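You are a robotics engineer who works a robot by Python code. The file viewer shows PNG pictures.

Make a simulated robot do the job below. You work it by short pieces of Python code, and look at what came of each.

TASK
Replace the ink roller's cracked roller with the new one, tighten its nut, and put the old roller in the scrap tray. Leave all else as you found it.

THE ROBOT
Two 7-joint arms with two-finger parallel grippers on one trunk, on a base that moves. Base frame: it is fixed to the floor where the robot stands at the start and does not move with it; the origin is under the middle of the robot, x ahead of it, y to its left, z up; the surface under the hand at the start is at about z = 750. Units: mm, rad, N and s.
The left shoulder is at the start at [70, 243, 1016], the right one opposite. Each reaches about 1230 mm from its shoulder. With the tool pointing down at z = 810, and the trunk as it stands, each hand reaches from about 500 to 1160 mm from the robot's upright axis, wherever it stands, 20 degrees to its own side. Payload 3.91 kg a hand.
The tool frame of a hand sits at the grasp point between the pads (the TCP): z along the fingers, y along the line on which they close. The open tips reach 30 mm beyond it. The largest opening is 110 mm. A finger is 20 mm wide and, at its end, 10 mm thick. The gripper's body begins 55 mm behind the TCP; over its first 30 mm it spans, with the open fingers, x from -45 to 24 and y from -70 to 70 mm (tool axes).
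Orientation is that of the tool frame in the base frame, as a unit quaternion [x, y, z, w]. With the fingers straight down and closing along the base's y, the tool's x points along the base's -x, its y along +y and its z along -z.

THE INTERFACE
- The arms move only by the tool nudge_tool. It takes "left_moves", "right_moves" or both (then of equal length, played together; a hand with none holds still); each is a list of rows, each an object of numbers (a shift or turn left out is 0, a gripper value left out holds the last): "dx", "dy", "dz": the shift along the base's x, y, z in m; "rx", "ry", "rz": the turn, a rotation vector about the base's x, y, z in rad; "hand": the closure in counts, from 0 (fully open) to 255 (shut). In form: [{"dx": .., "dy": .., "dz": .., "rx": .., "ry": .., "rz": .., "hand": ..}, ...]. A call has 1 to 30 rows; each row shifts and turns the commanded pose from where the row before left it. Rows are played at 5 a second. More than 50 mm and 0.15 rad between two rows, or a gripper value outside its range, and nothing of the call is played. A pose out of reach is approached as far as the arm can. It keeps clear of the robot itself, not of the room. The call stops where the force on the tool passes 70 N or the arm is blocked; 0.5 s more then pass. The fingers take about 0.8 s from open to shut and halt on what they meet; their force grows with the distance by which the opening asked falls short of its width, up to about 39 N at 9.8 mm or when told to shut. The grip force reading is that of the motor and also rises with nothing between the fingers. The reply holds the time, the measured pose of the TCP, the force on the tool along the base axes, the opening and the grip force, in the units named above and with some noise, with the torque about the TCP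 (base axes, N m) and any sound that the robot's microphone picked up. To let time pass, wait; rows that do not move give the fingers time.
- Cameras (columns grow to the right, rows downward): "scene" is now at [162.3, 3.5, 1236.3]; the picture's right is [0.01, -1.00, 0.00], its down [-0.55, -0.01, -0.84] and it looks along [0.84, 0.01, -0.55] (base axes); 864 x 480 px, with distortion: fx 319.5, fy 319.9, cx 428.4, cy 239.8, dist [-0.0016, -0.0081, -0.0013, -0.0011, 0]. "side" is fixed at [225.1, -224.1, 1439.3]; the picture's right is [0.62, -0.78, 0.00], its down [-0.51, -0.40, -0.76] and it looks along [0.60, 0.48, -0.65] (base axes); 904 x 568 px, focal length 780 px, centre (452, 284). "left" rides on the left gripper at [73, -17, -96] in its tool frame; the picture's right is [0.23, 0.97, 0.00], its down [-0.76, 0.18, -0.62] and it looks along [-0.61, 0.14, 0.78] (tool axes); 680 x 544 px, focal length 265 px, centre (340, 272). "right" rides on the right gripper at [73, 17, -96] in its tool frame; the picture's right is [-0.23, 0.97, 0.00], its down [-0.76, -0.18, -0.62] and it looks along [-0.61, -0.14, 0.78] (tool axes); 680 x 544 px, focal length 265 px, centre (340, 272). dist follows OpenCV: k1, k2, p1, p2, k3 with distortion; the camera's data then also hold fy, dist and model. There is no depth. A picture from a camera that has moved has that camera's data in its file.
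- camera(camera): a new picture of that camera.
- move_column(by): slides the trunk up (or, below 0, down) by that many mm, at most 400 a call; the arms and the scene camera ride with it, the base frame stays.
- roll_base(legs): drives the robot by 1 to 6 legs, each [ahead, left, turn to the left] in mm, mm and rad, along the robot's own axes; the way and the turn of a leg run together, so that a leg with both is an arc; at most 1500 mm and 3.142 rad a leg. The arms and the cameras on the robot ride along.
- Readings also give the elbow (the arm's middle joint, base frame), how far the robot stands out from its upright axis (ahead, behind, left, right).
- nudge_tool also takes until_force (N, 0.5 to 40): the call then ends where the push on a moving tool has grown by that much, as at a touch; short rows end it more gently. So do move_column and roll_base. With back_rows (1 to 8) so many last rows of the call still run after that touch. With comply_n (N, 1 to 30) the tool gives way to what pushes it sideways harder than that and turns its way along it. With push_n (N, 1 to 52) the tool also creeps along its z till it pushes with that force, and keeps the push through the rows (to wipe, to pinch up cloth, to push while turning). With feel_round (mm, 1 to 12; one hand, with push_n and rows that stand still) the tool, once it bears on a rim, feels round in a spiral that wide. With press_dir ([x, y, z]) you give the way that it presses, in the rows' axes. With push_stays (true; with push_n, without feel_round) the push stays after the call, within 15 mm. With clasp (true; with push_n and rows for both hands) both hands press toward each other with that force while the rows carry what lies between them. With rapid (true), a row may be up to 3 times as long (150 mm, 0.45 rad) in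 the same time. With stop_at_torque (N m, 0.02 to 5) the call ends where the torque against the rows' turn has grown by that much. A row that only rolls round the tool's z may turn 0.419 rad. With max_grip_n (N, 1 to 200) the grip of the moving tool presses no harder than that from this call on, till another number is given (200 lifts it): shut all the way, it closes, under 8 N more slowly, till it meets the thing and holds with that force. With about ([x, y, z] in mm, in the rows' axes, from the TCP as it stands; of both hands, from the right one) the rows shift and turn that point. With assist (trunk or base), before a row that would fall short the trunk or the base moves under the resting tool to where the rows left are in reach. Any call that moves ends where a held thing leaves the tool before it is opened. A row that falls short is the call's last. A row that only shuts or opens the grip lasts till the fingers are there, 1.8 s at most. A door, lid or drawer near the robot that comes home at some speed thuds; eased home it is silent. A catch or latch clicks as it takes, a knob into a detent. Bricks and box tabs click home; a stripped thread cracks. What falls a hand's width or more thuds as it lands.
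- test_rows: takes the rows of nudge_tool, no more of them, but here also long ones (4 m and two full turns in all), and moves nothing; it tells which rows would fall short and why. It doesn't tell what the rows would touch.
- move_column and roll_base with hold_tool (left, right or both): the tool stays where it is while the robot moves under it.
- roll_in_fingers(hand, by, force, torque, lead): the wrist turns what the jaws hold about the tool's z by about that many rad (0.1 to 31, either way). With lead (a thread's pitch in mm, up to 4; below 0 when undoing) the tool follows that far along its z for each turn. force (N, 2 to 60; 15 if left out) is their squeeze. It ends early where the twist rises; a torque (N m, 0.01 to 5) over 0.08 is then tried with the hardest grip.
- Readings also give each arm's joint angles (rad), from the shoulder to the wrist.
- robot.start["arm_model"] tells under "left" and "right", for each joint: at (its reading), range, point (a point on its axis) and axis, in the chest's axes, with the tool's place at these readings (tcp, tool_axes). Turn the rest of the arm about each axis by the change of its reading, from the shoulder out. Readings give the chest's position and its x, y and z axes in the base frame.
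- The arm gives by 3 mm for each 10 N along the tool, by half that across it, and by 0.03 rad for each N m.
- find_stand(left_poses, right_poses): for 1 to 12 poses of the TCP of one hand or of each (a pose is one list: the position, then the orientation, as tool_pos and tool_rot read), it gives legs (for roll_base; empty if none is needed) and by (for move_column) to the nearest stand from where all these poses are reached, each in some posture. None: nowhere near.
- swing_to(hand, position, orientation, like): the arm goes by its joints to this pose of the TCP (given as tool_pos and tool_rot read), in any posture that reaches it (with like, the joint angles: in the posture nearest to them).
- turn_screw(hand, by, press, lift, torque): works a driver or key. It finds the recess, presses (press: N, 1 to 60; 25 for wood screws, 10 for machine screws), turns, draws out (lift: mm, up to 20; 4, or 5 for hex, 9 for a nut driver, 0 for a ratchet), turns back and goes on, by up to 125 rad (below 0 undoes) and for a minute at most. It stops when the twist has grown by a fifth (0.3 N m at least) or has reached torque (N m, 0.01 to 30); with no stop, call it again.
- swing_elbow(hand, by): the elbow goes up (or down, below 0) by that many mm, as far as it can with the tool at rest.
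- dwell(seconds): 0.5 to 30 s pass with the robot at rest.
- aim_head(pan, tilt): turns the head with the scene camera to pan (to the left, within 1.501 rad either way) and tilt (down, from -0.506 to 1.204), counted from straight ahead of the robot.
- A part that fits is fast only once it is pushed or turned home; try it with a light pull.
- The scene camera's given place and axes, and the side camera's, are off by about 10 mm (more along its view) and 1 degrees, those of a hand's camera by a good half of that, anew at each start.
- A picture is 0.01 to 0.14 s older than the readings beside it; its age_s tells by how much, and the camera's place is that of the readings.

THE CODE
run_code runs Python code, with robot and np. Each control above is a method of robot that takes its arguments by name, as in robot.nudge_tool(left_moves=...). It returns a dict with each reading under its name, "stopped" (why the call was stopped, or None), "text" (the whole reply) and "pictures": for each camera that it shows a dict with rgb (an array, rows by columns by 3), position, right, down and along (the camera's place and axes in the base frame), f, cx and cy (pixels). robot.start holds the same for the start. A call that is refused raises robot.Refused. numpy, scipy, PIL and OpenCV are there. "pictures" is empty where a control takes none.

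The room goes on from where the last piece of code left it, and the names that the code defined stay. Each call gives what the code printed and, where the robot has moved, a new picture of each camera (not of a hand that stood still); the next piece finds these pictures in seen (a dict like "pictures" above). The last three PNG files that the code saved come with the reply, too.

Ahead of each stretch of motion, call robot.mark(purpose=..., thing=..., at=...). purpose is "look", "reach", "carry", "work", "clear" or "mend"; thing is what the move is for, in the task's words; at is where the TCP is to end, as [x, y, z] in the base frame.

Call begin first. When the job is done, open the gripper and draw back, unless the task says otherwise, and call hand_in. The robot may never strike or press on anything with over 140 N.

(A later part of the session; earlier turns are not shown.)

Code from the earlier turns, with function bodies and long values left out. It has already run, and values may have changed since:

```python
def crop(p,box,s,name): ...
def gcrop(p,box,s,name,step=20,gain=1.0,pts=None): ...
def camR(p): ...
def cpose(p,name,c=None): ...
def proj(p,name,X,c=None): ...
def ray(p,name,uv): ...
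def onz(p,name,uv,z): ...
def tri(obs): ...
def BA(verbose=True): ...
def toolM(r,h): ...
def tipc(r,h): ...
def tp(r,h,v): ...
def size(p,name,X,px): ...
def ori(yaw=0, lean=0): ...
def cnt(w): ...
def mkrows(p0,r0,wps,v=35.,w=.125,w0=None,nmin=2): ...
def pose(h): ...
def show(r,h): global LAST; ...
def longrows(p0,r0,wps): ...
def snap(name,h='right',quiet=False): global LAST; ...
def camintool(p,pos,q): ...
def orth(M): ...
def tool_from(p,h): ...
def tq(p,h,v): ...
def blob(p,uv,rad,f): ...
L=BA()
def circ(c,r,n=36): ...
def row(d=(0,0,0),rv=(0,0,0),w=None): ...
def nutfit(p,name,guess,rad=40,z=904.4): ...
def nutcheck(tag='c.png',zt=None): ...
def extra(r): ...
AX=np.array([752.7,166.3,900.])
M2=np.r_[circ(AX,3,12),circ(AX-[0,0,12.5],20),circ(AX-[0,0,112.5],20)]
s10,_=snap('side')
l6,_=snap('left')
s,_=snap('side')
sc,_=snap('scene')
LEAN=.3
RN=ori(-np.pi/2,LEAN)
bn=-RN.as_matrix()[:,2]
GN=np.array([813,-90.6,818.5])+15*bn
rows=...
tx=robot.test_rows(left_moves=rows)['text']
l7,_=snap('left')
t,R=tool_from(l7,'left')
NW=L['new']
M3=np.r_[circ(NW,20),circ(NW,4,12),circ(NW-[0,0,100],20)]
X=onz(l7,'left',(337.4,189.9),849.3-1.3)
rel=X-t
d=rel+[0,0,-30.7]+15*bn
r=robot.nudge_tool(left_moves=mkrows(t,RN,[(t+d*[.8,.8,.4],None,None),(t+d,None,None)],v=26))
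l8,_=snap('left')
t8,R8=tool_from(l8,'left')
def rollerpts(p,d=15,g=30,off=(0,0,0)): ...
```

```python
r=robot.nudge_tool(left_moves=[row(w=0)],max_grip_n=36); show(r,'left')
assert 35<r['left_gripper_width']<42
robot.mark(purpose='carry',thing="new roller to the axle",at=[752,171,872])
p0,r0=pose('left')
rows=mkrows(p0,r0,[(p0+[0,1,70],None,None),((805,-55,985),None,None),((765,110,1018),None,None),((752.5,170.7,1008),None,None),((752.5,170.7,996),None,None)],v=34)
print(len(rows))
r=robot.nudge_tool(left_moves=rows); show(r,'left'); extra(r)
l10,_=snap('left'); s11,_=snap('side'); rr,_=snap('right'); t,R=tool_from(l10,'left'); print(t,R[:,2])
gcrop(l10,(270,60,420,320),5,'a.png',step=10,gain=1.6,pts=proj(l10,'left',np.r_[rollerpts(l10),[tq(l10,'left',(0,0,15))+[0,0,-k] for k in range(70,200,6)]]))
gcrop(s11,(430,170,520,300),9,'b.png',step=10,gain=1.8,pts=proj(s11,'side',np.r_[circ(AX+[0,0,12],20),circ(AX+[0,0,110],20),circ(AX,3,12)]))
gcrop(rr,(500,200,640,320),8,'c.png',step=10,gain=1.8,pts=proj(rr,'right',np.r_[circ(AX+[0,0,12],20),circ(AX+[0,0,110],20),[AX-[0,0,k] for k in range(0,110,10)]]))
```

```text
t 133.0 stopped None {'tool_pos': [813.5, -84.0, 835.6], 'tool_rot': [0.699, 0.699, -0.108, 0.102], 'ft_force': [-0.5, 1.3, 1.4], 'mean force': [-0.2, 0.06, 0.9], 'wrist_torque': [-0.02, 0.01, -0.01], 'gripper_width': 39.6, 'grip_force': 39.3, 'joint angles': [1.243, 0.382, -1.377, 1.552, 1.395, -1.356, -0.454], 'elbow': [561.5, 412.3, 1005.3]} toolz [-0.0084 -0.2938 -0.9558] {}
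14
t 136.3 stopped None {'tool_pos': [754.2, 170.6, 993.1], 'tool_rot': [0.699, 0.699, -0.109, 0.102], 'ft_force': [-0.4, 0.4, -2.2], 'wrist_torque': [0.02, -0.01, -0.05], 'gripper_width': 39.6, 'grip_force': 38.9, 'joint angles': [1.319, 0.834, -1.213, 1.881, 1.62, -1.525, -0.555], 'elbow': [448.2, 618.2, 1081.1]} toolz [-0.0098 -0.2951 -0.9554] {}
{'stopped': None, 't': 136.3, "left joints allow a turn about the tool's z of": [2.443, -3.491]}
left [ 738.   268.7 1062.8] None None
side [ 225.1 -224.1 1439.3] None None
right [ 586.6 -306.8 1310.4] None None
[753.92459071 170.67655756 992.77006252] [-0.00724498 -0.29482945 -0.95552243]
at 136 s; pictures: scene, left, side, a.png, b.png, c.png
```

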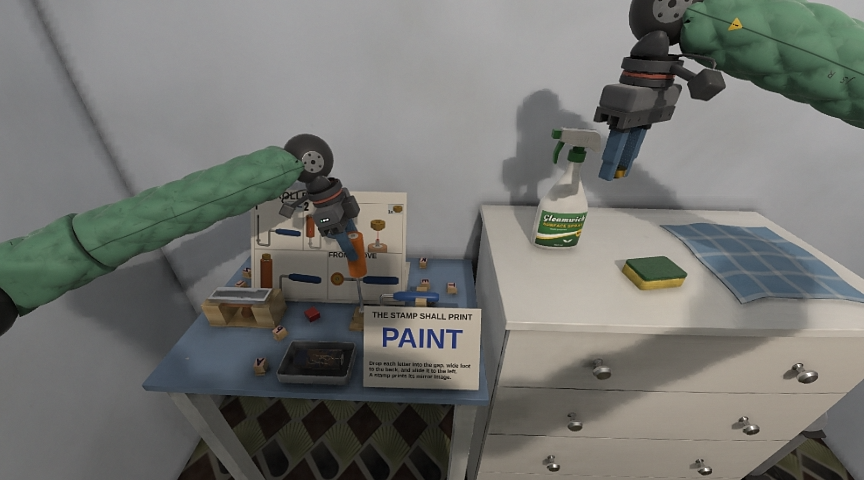

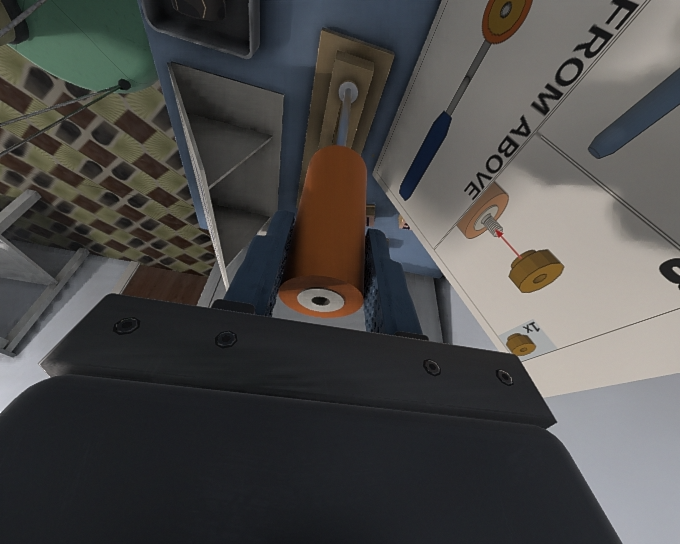

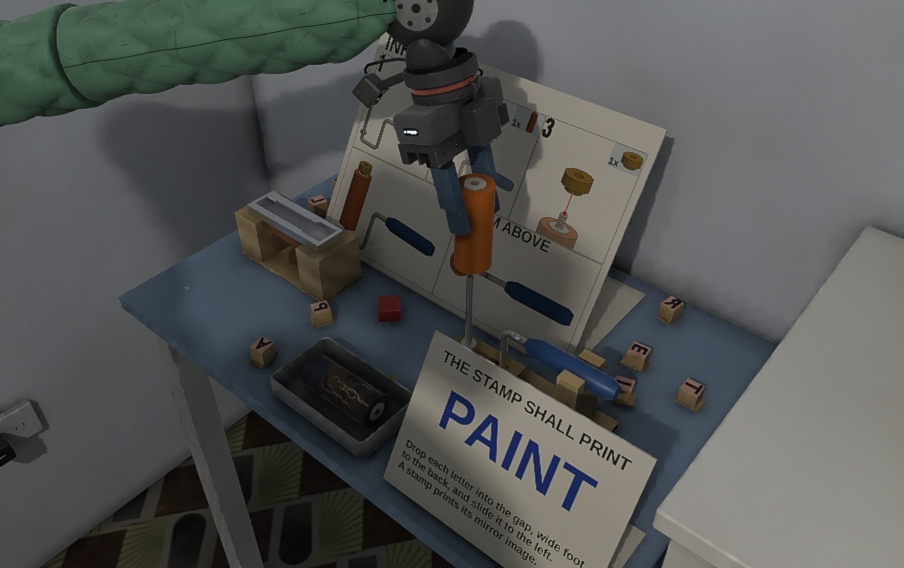

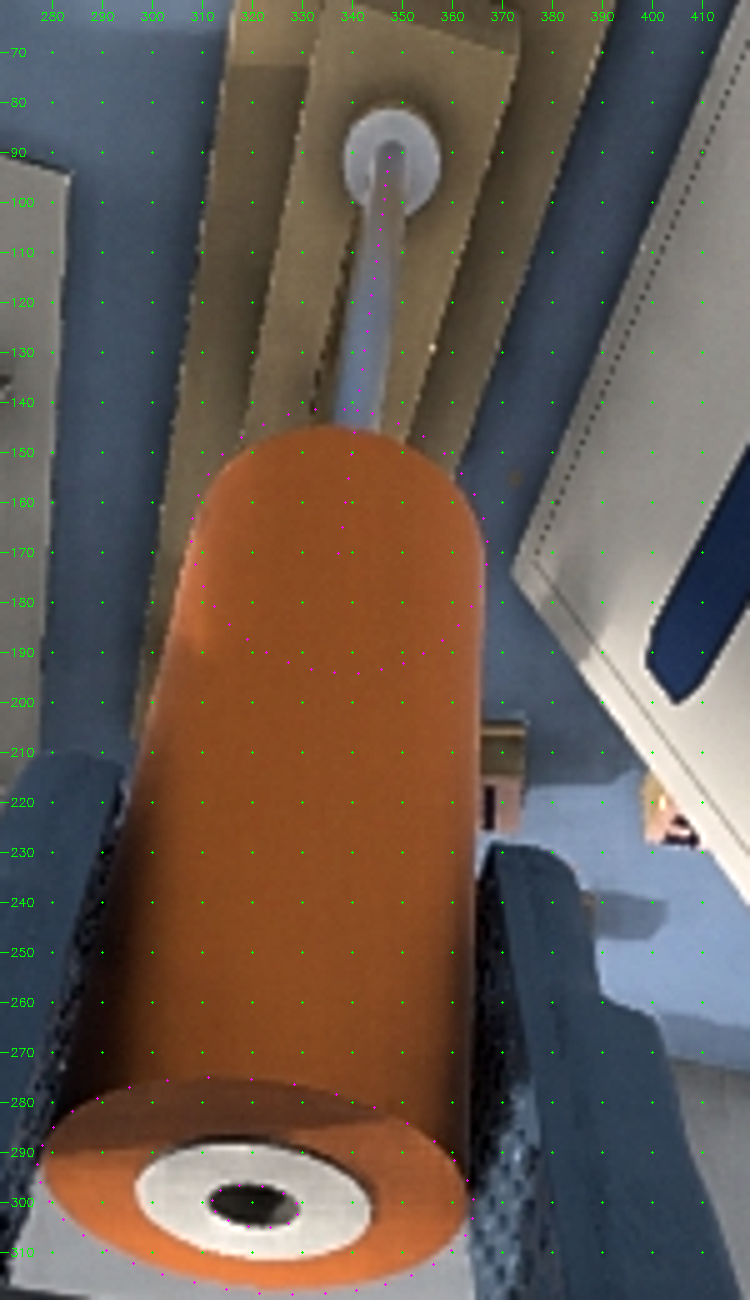

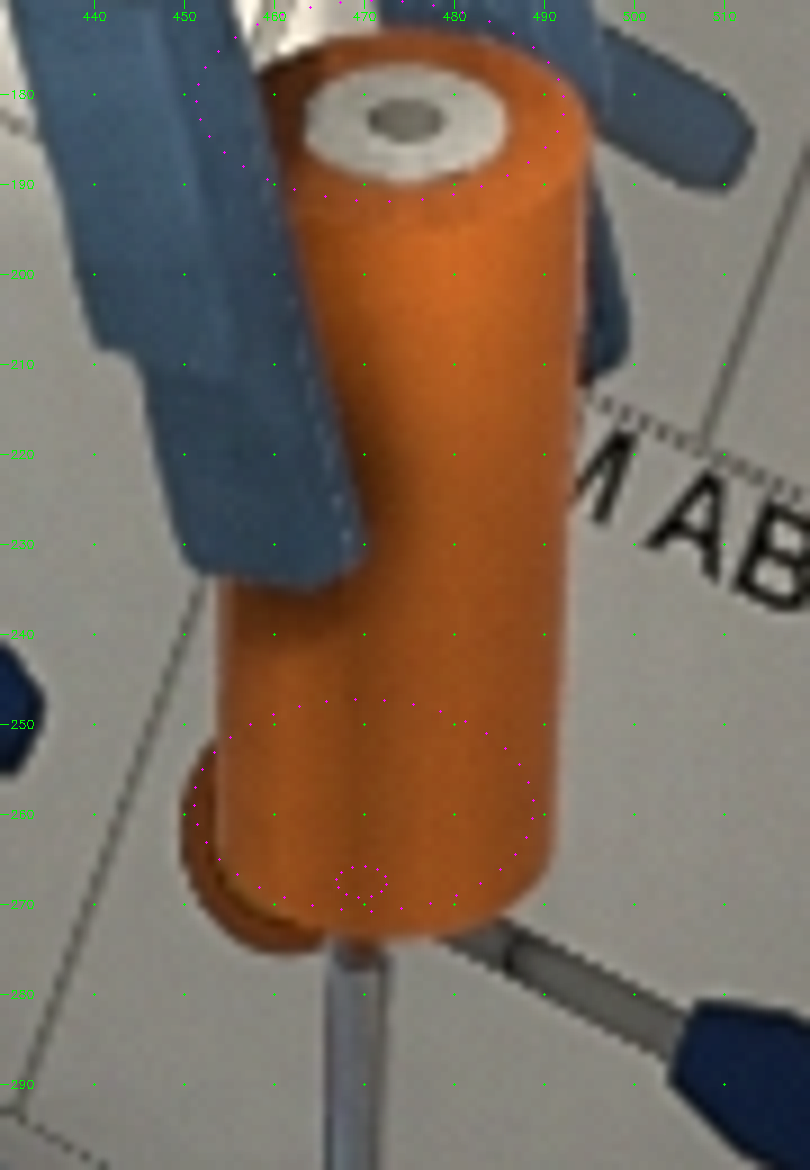

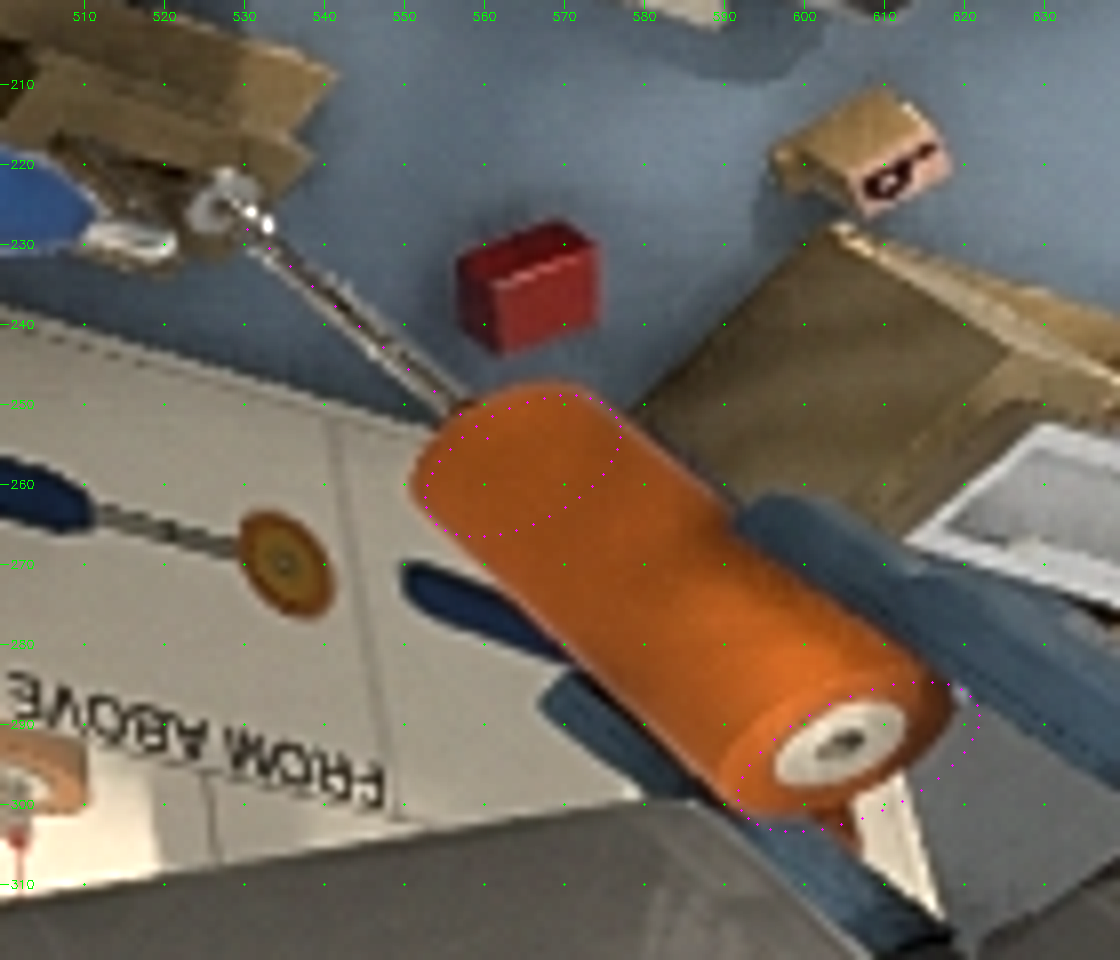

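```python
r=robot.nudge_tool(left_moves=[row((-.3,3.2,-2.5))]); show(r,'left')
def avg(name,n=3):
    ps=[robot.camera(camera=name)['pictures'][name] for i in range(n)]
    p=dict(ps[0]); p['rgb']=np.mean([q['rgb'] for q in ps],0).round().astype(np.uint8); return p
def edge(p,v,u,hw=2):
    a=p['rgb'][v].astype(float); u=int(round(u)); seg=a[u-hw-1:u+hw+2]; g=np.linalg.norm(np.diff(seg,axis=0),axis=1)**2
    return (g*(np.arange(len(g))+u-hw-.5)).sum()/g.sum()
l11=avg('left'); s12=avg('side')
for v in(240,244,248,256): a,b=edge(s12,v,451.5),edge(s12,v,489); print(v,round(a,2),round(b,2),round((a+b)/2,2))
for v in(282,288,294,300,320): a,b=edge(s12,v,465.6,1),edge(s12,v,472,1); print(v,round(a,2),round(b,2),round((a+b)/2,2))
gcrop(l11,(290,70,400,210),8,'a.png',step=10,gain=1.6,pts=proj(l11,'left',np.r_[rollerpts(l11),[tq(l11,'left',(0,0,15))+[0,0,-k] for k in range(70,200,6)]]))
gcrop(s12,(430,210,520,330),9,'b.png',step=10,gain=1.8,pts=proj(s12,'side',np.r_[circ(AX+[0,0,6],20),[AX-[0,0,k] for k in range(-50,110,10)]]))
```

```text
t 136.8 stopped None {'tool_pos': [752.0, 173.4, 990.7], 'tool_rot': [0.699, 0.699, -0.109, 0.103], 'ft_force': [0.1, 0.3, -1.5], 'wrist_torque': [0.0, 0.0, -0.03], 'gripper_width': 39.6, 'grip_force': 39.8, 'joint angles': [1.316, 0.84, -1.213, 1.881, 1.618, -1.524, -0.56], 'elbow': [448.2, 619.2, 1079.5]} toolz [-0.0084 -0.2965 -0.955 ] {}
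240 450.37 488.44 469.4
244 450.29 488.39 469.34
248 450.76 488.33 469.55
256 450.82 487.79 469.3
282 465.55 472.41 468.98
288 465.56 472.41 468.98
294 465.67 471.85 468.76
300 465.8 471.66 468.73
320 465.34 471.48 468.41
at 137 s; pictures: scene, left, side, a.png, b.png
```

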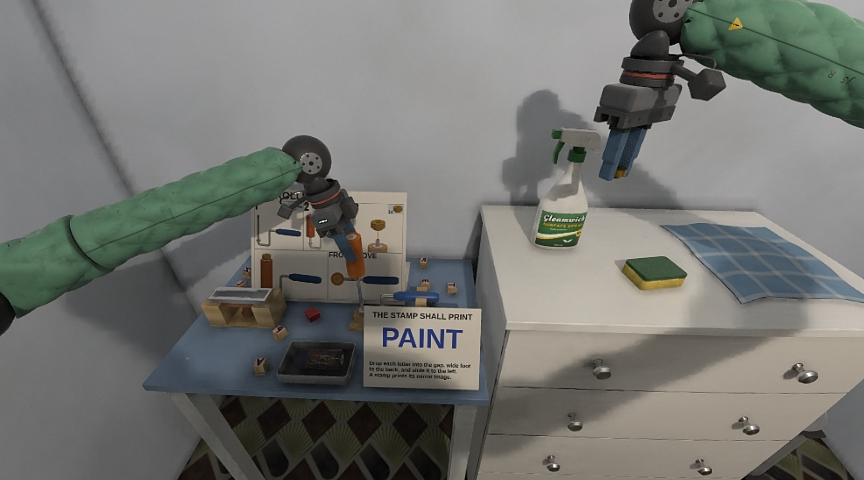

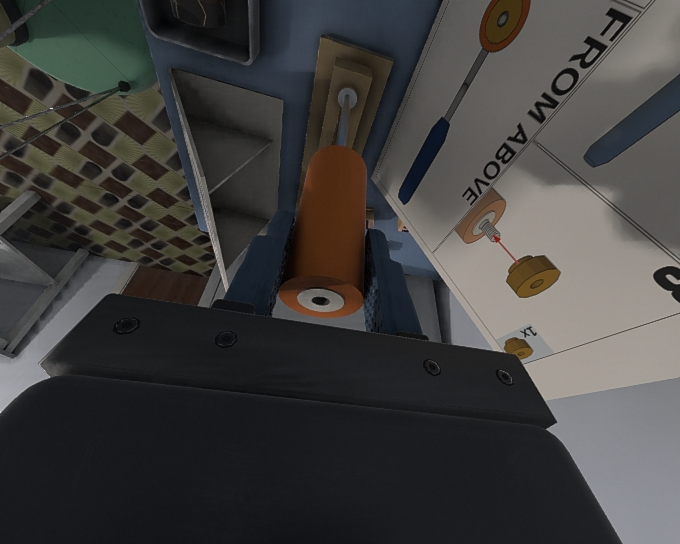

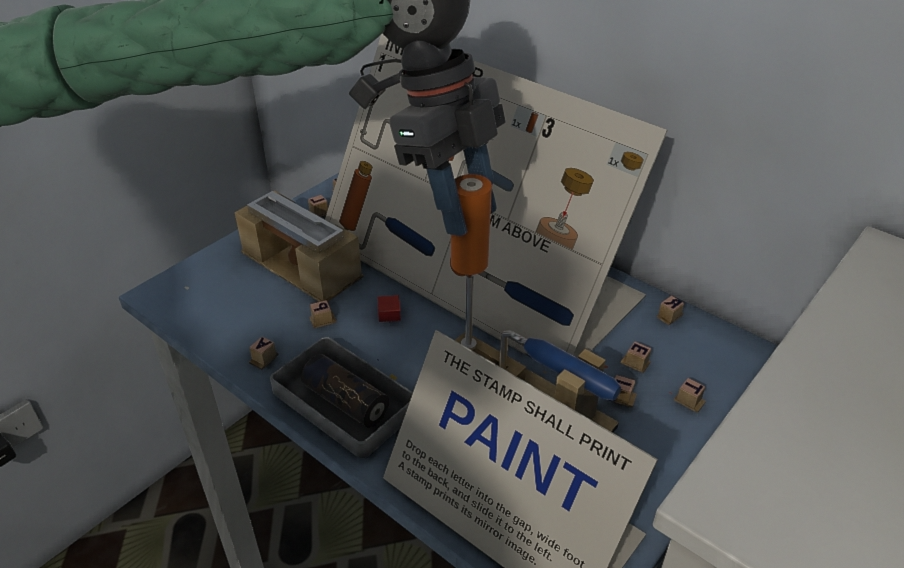

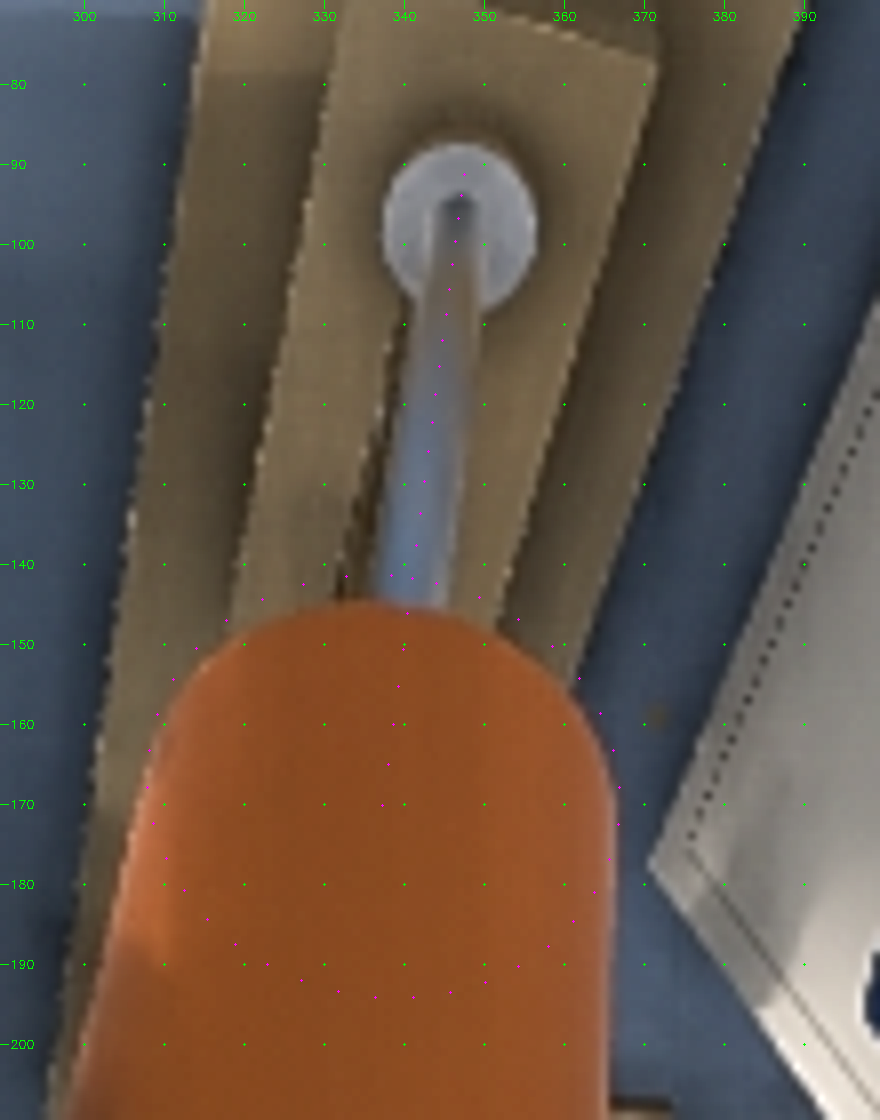

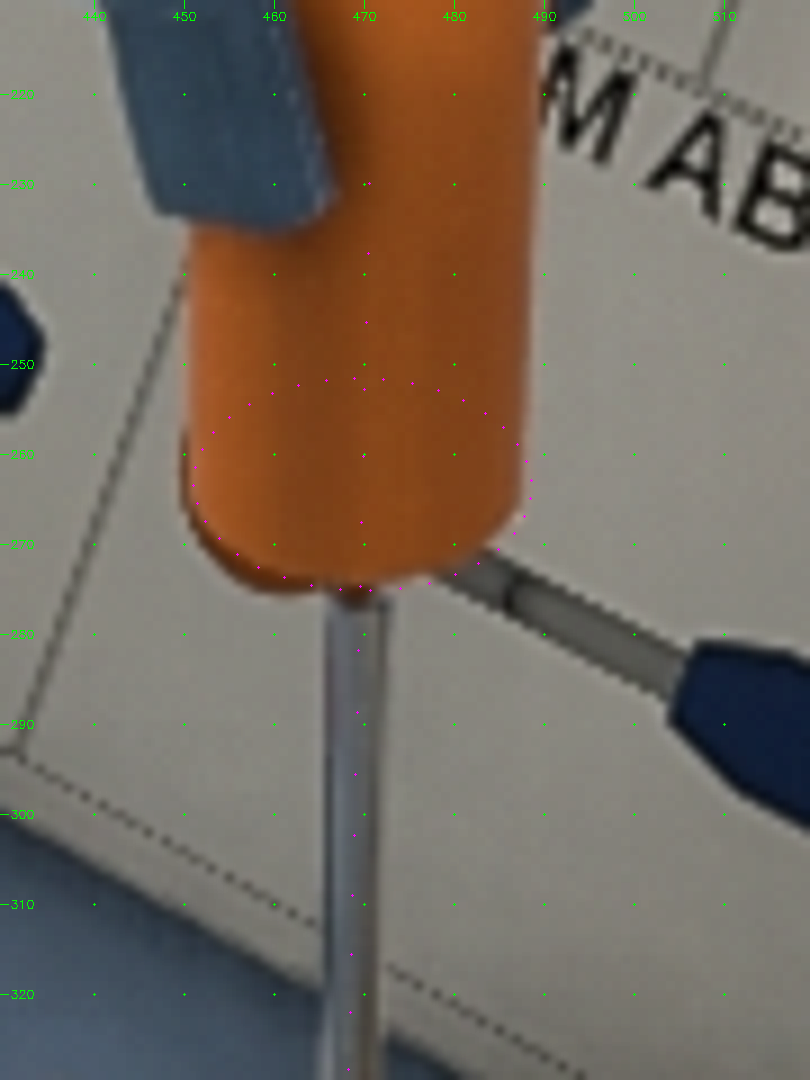

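```python
robot.mark(purpose='work',thing="new roller (slide onto the axle)",at=[752,173,872])
rows=[row((0,-.2,-2.5))]+[row((0,0,-2))]*4+[row((0,0,-4))]*2+[row((0,0,-5))]*19+[row((0,0,-2.5))]*4
r=robot.nudge_tool(left_moves=rows,until_force=4); show(r,'left')
l12,_=snap('left'); s13=avg('side')
gcrop(l12,(250,120,440,330),5,'a.png',step=10,gain=1.8)
gcrop(s13,(420,200,640,420),5,'b.png',step=20,gain=2,pts=proj(s13,'side',M2))
```

```text
t 138.9 stopped stopped in row 8 (left hand): the force on the tool changed by as much as was asked; the commanded pose now lies on the row's line, as far along as the tool got {'tool_pos': [752.6, 174.6, 976.2], 'tool_rot': [0.699, 0.699, -0.109, 0.102], 'ft_force': [-0.5, -0.7, -1.4], 'wrist_torque': [0.02, -0.02, -0.02], 'gripper_width': 39.6, 'grip_force': 38.5, 'joint angles': [1.297, 0.841, -1.218, 1.883, 1.6, -1.511, -0.565], 'elbow': [447.8, 620.8, 1071.7]} toolz [-0.0098 -0.2951 -0.9554] {}
left [ 735.9  272.  1045.5] None None
at 139 s; pictures: scene, left, side, a.png, b.png
```

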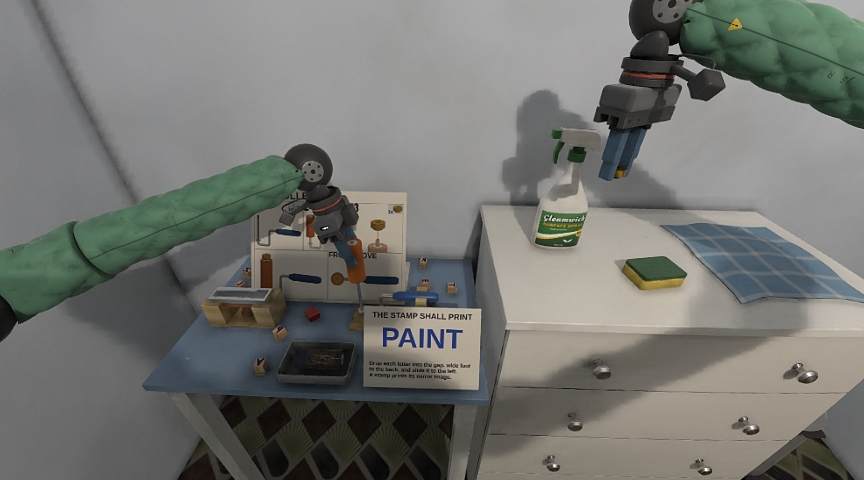

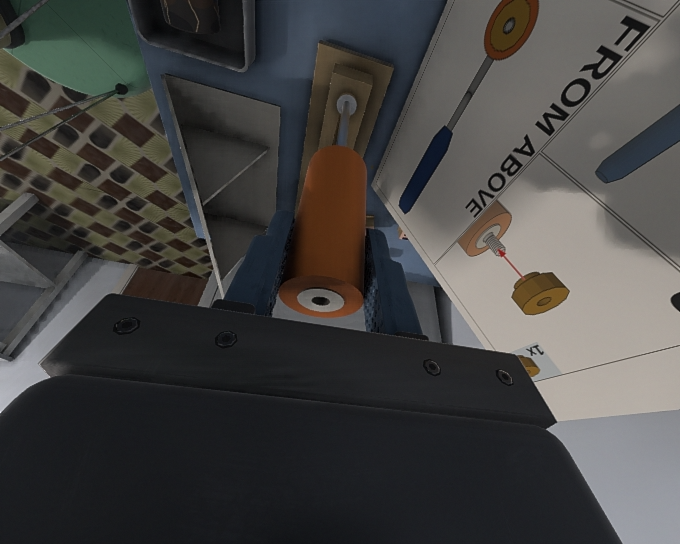

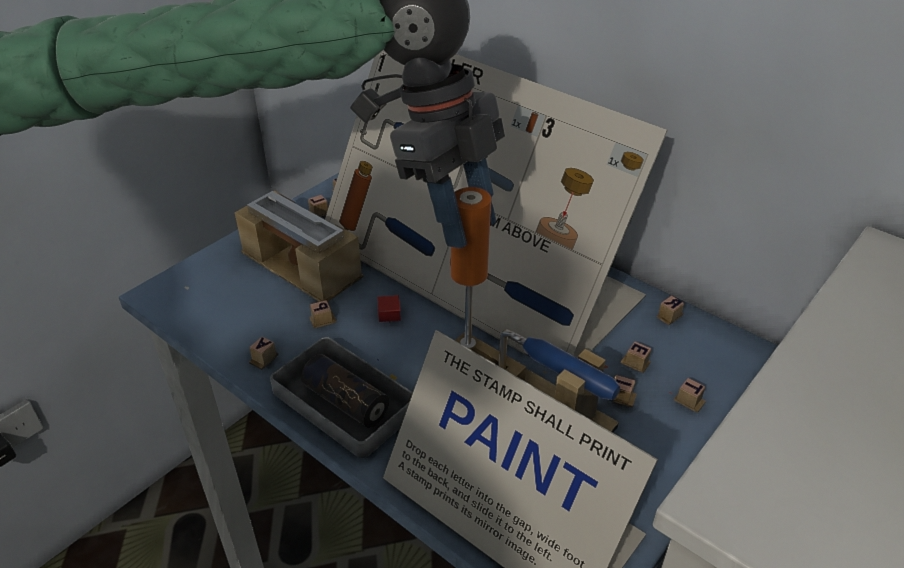

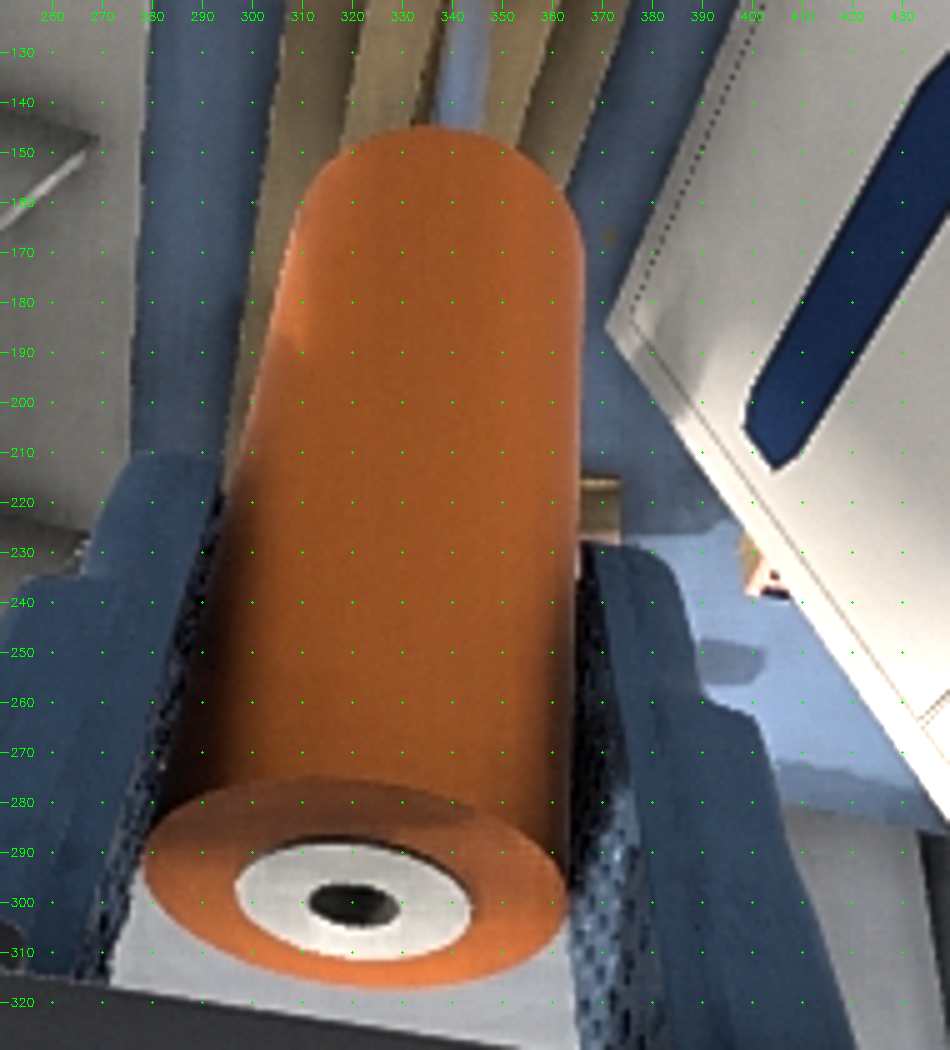

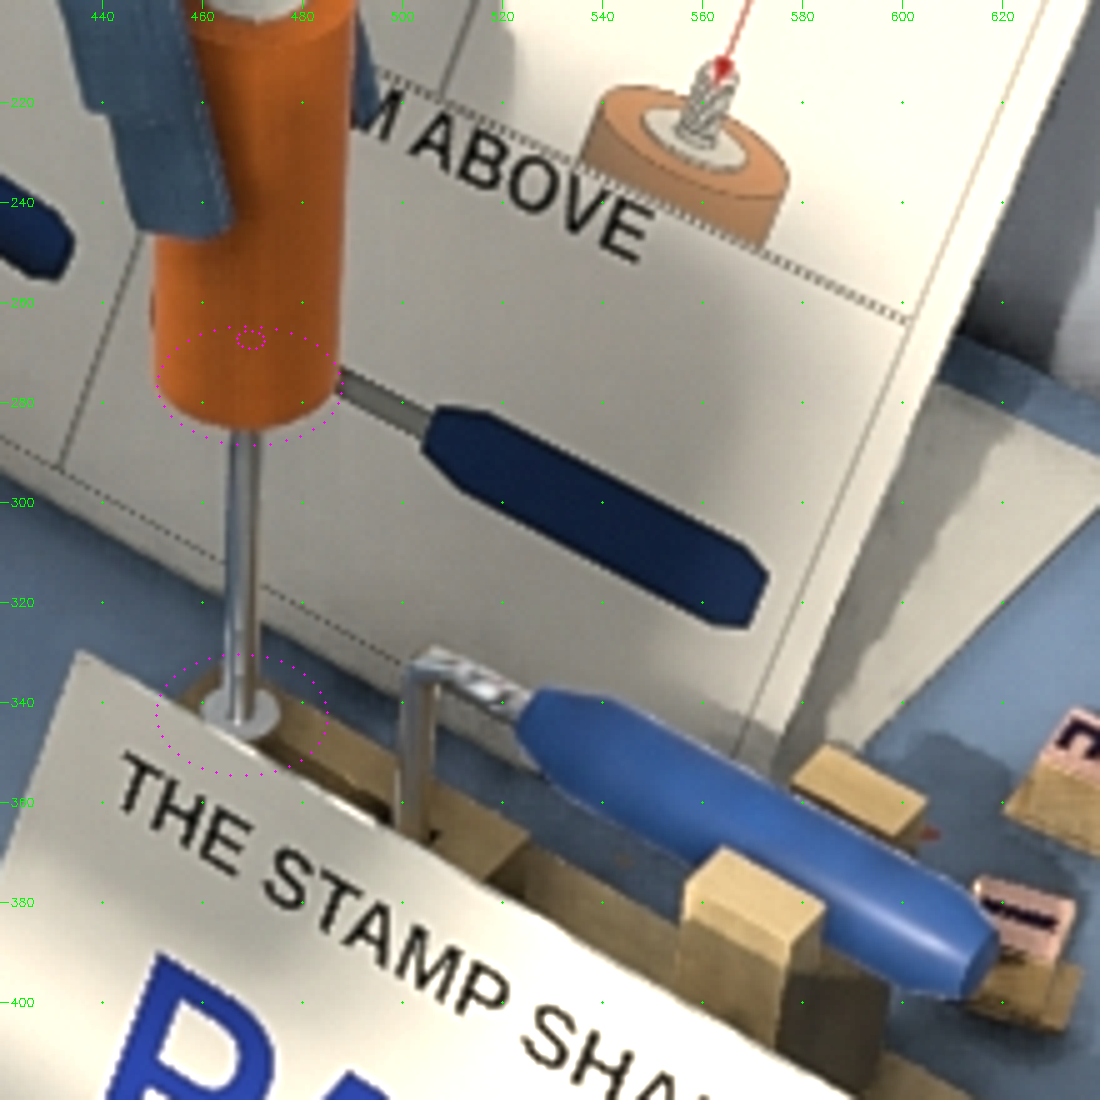

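```python
def align():
    l=avg('left'); s=avg('side')
    A=[(v,(edge(s,v,450.5)+edge(s,v,487.5))/2) for v in range(249,272)]
    B=[(v,(edge(s,v,465,1)+edge(s,v,471.3,1))/2) for v in range(290,330)]
    A=np.array(A);B=np.array(B); sl=-.018
    print('side roller',(A[:,1]-sl*(A[:,0]-275)).mean().round(2),'axle',(B[:,1]-sl*(B[:,0]-275)).mean().round(2),np.polyfit(B[:,0]-275,B[:,1],1))
    gcrop(l,(290,80,400,220),8,'a.png',step=10,gain=1.6,pts=proj(l,'left',np.r_[rollerpts(l),[tq(l,'left',(0,0,15))+[0,0,-k] for k in range(70,200,6)]]))
    gcrop(s,(430,240,520,360),9,'b.png',step=10,gain=1.8,pts=proj(s,'side',np.r_[circ(AX+[0,0,-9],20),[AX-[0,0,k] for k in range(-50,110,10)]]))
align()
```

```text
side roller 468.57 axle 468.51 [-4.80763579e-03  4.68052721e+02]
at 139 s; pictures: a.png, b.png
```

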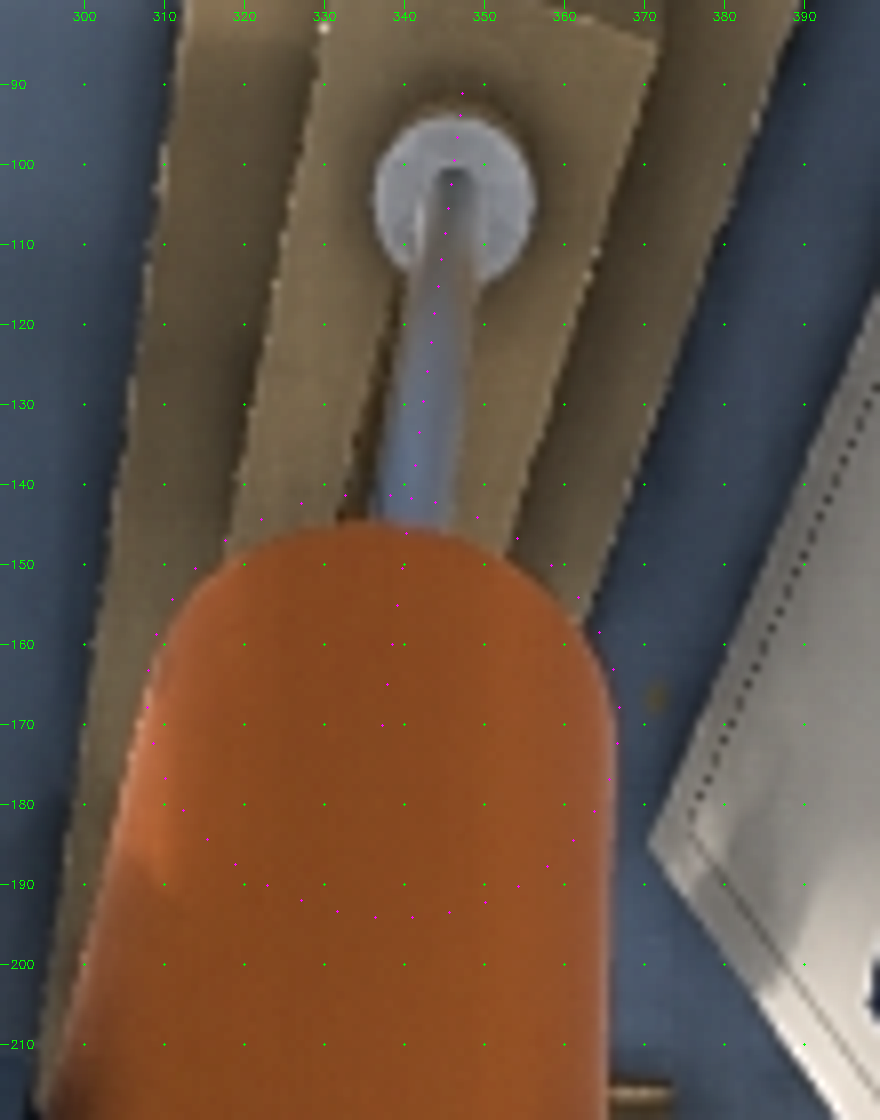

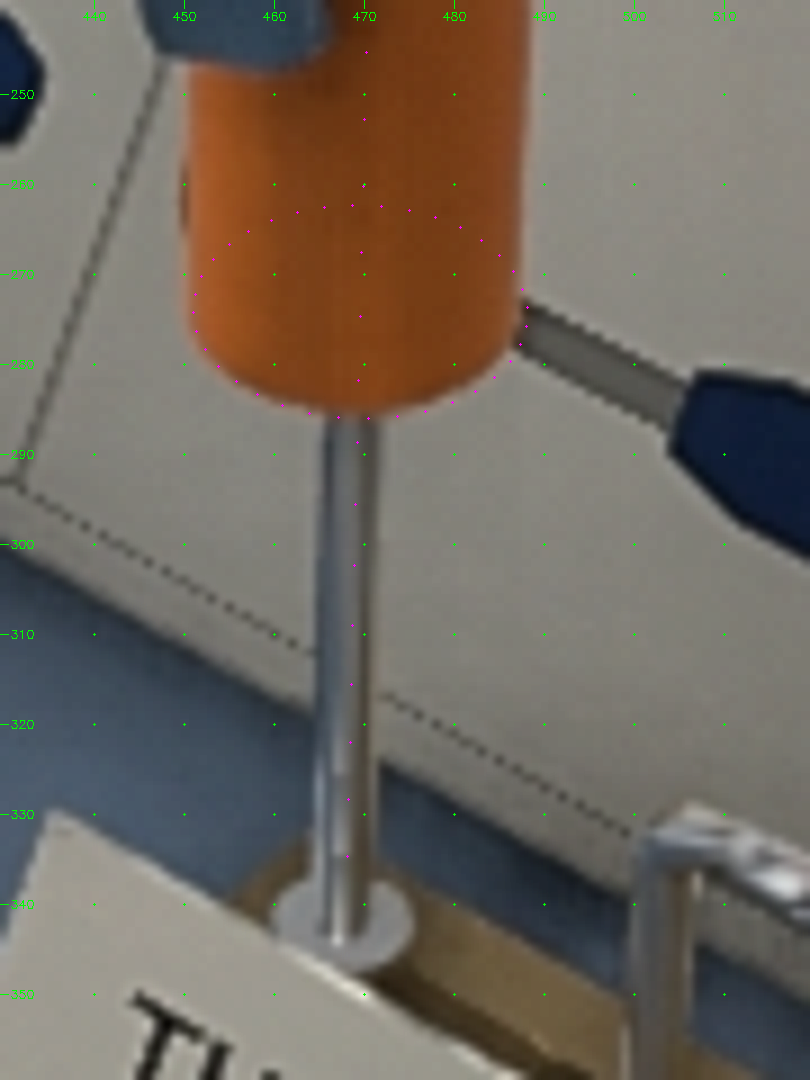

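```python
rows=[row((.7,.3,0)),row((0,0,-.5)),row((0,0,-1.5)),row((0,0,-2)),row((0,0,-3))]+[row((0,0,-5))]*18+[row((0,0,-2.5))]*5
r=robot.nudge_tool(left_moves=rows,until_force=5); show(r,'left')
l12,_=snap('left'); s13=avg('side')
gcrop(l12,(250,120,440,330),5,'a.png',step=10,gain=1.8)
gcrop(s13,(420,200,640,420),5,'b.png',step=20,gain=2,pts=proj(s13,'side',M2))
```

```text
t 140.3 stopped stopped in row 4 (left hand): the force on the tool changed by as much as was asked; the commanded pose now lies on the row's line, as far along as the tool got {'tool_pos': [753.5, 173.8, 978.2], 'tool_rot': [0.699, 0.699, -0.109, 0.103], 'ft_force': [0.4, 0.0, -2.0], 'wrist_torque': [-0.03, -0.02, -0.04], 'gripper_width': 39.6, 'grip_force': 39.8, 'joint angles': [1.297, 0.841, -1.216, 1.88, 1.602, -1.511, -0.569], 'elbow': [447.5, 620.9, 1072.4]} toolz [-0.0084 -0.2965 -0.955 ] {}
left [ 738.1  272.2 1045.8] None None
at 140 s; pictures: scene, side, a.png, b.png
```

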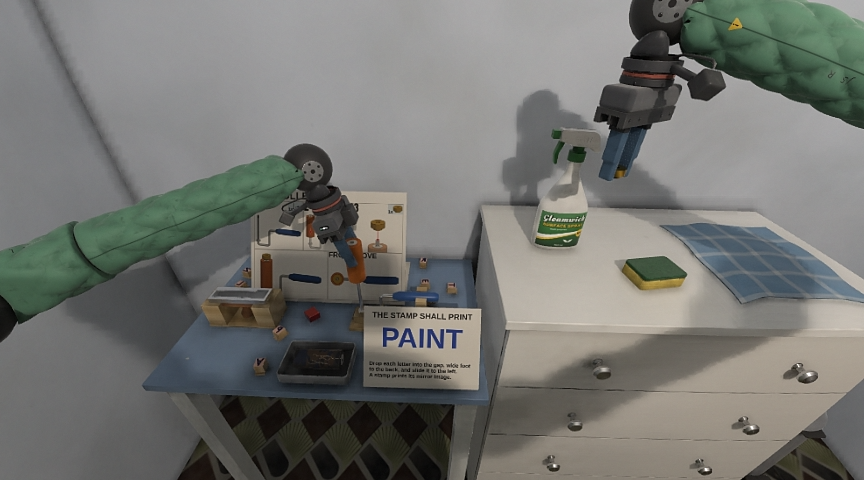

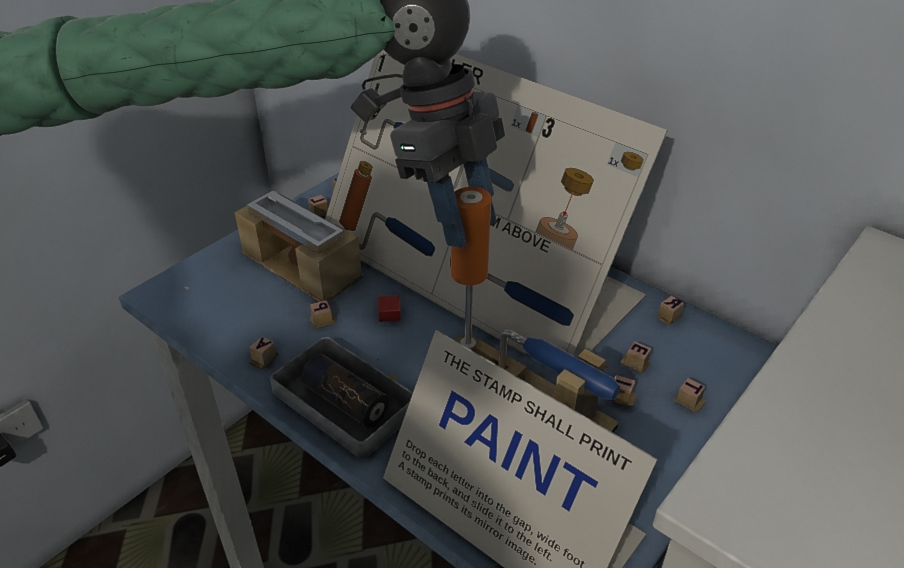

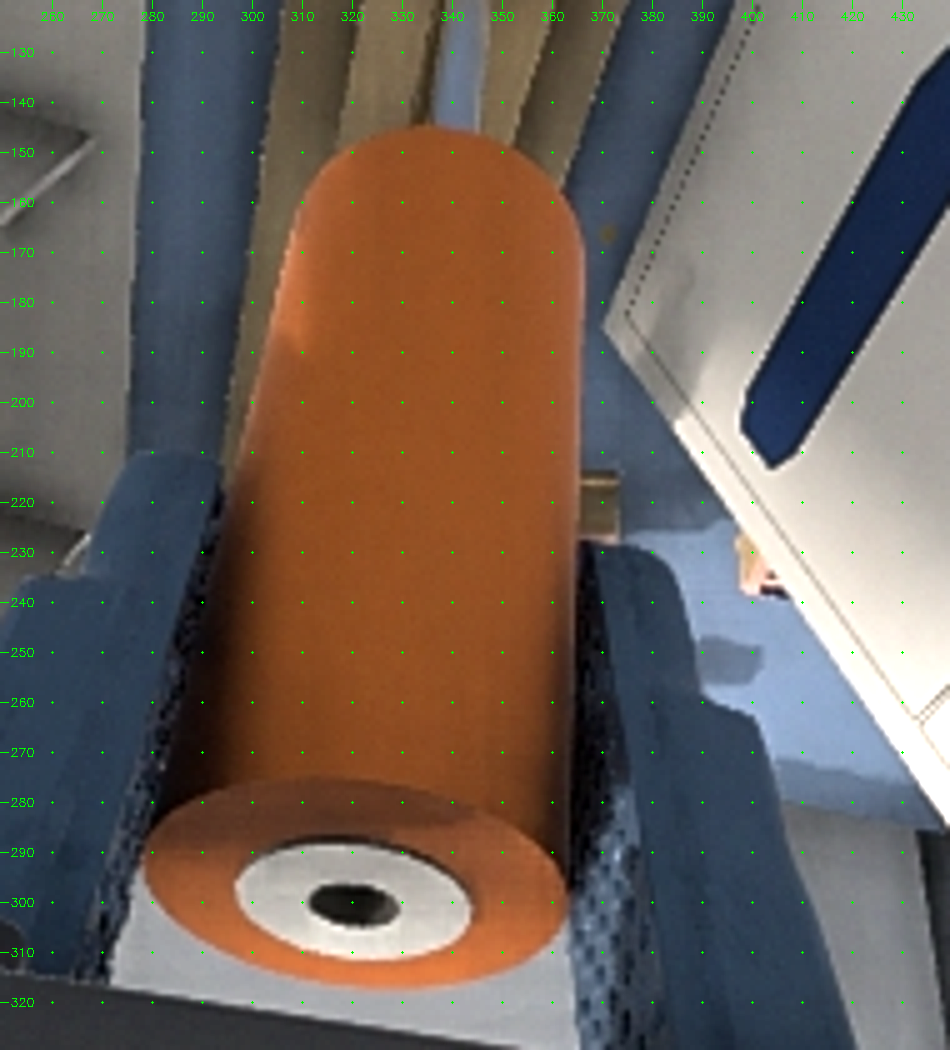

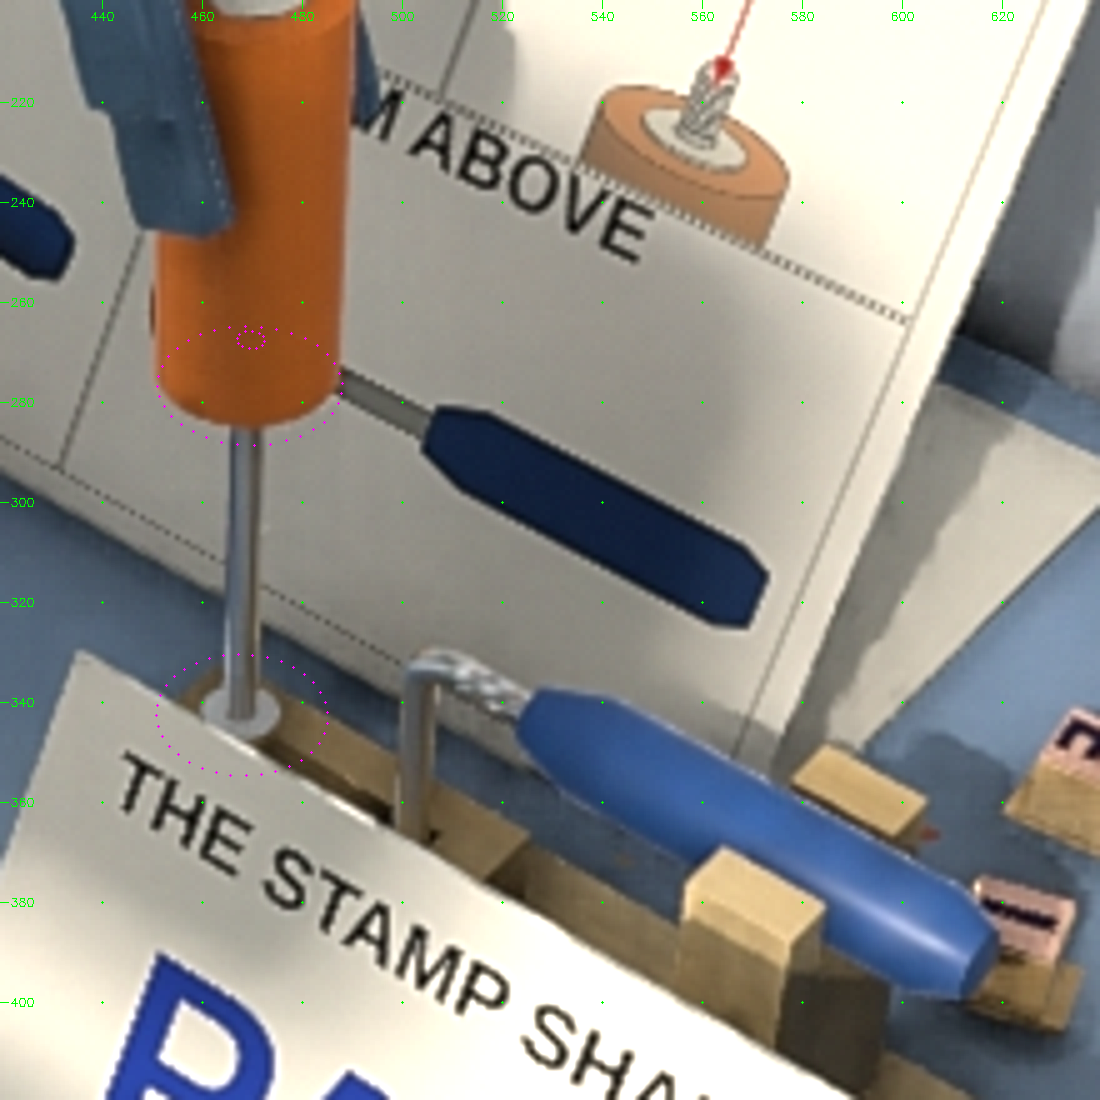

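```python
align()
gcrop(s10,(450,230,490,300),14,'c.png',step=10,gain=1.5,pts=proj(s10,'side',[AX-[0,0,k] for k in range(0,40,5)]))
```

```text
side roller 468.81 axle 468.61 [-2.67311383e-02  4.68912918e+02]
at 140 s; pictures: a.png, b.png, c.png
```

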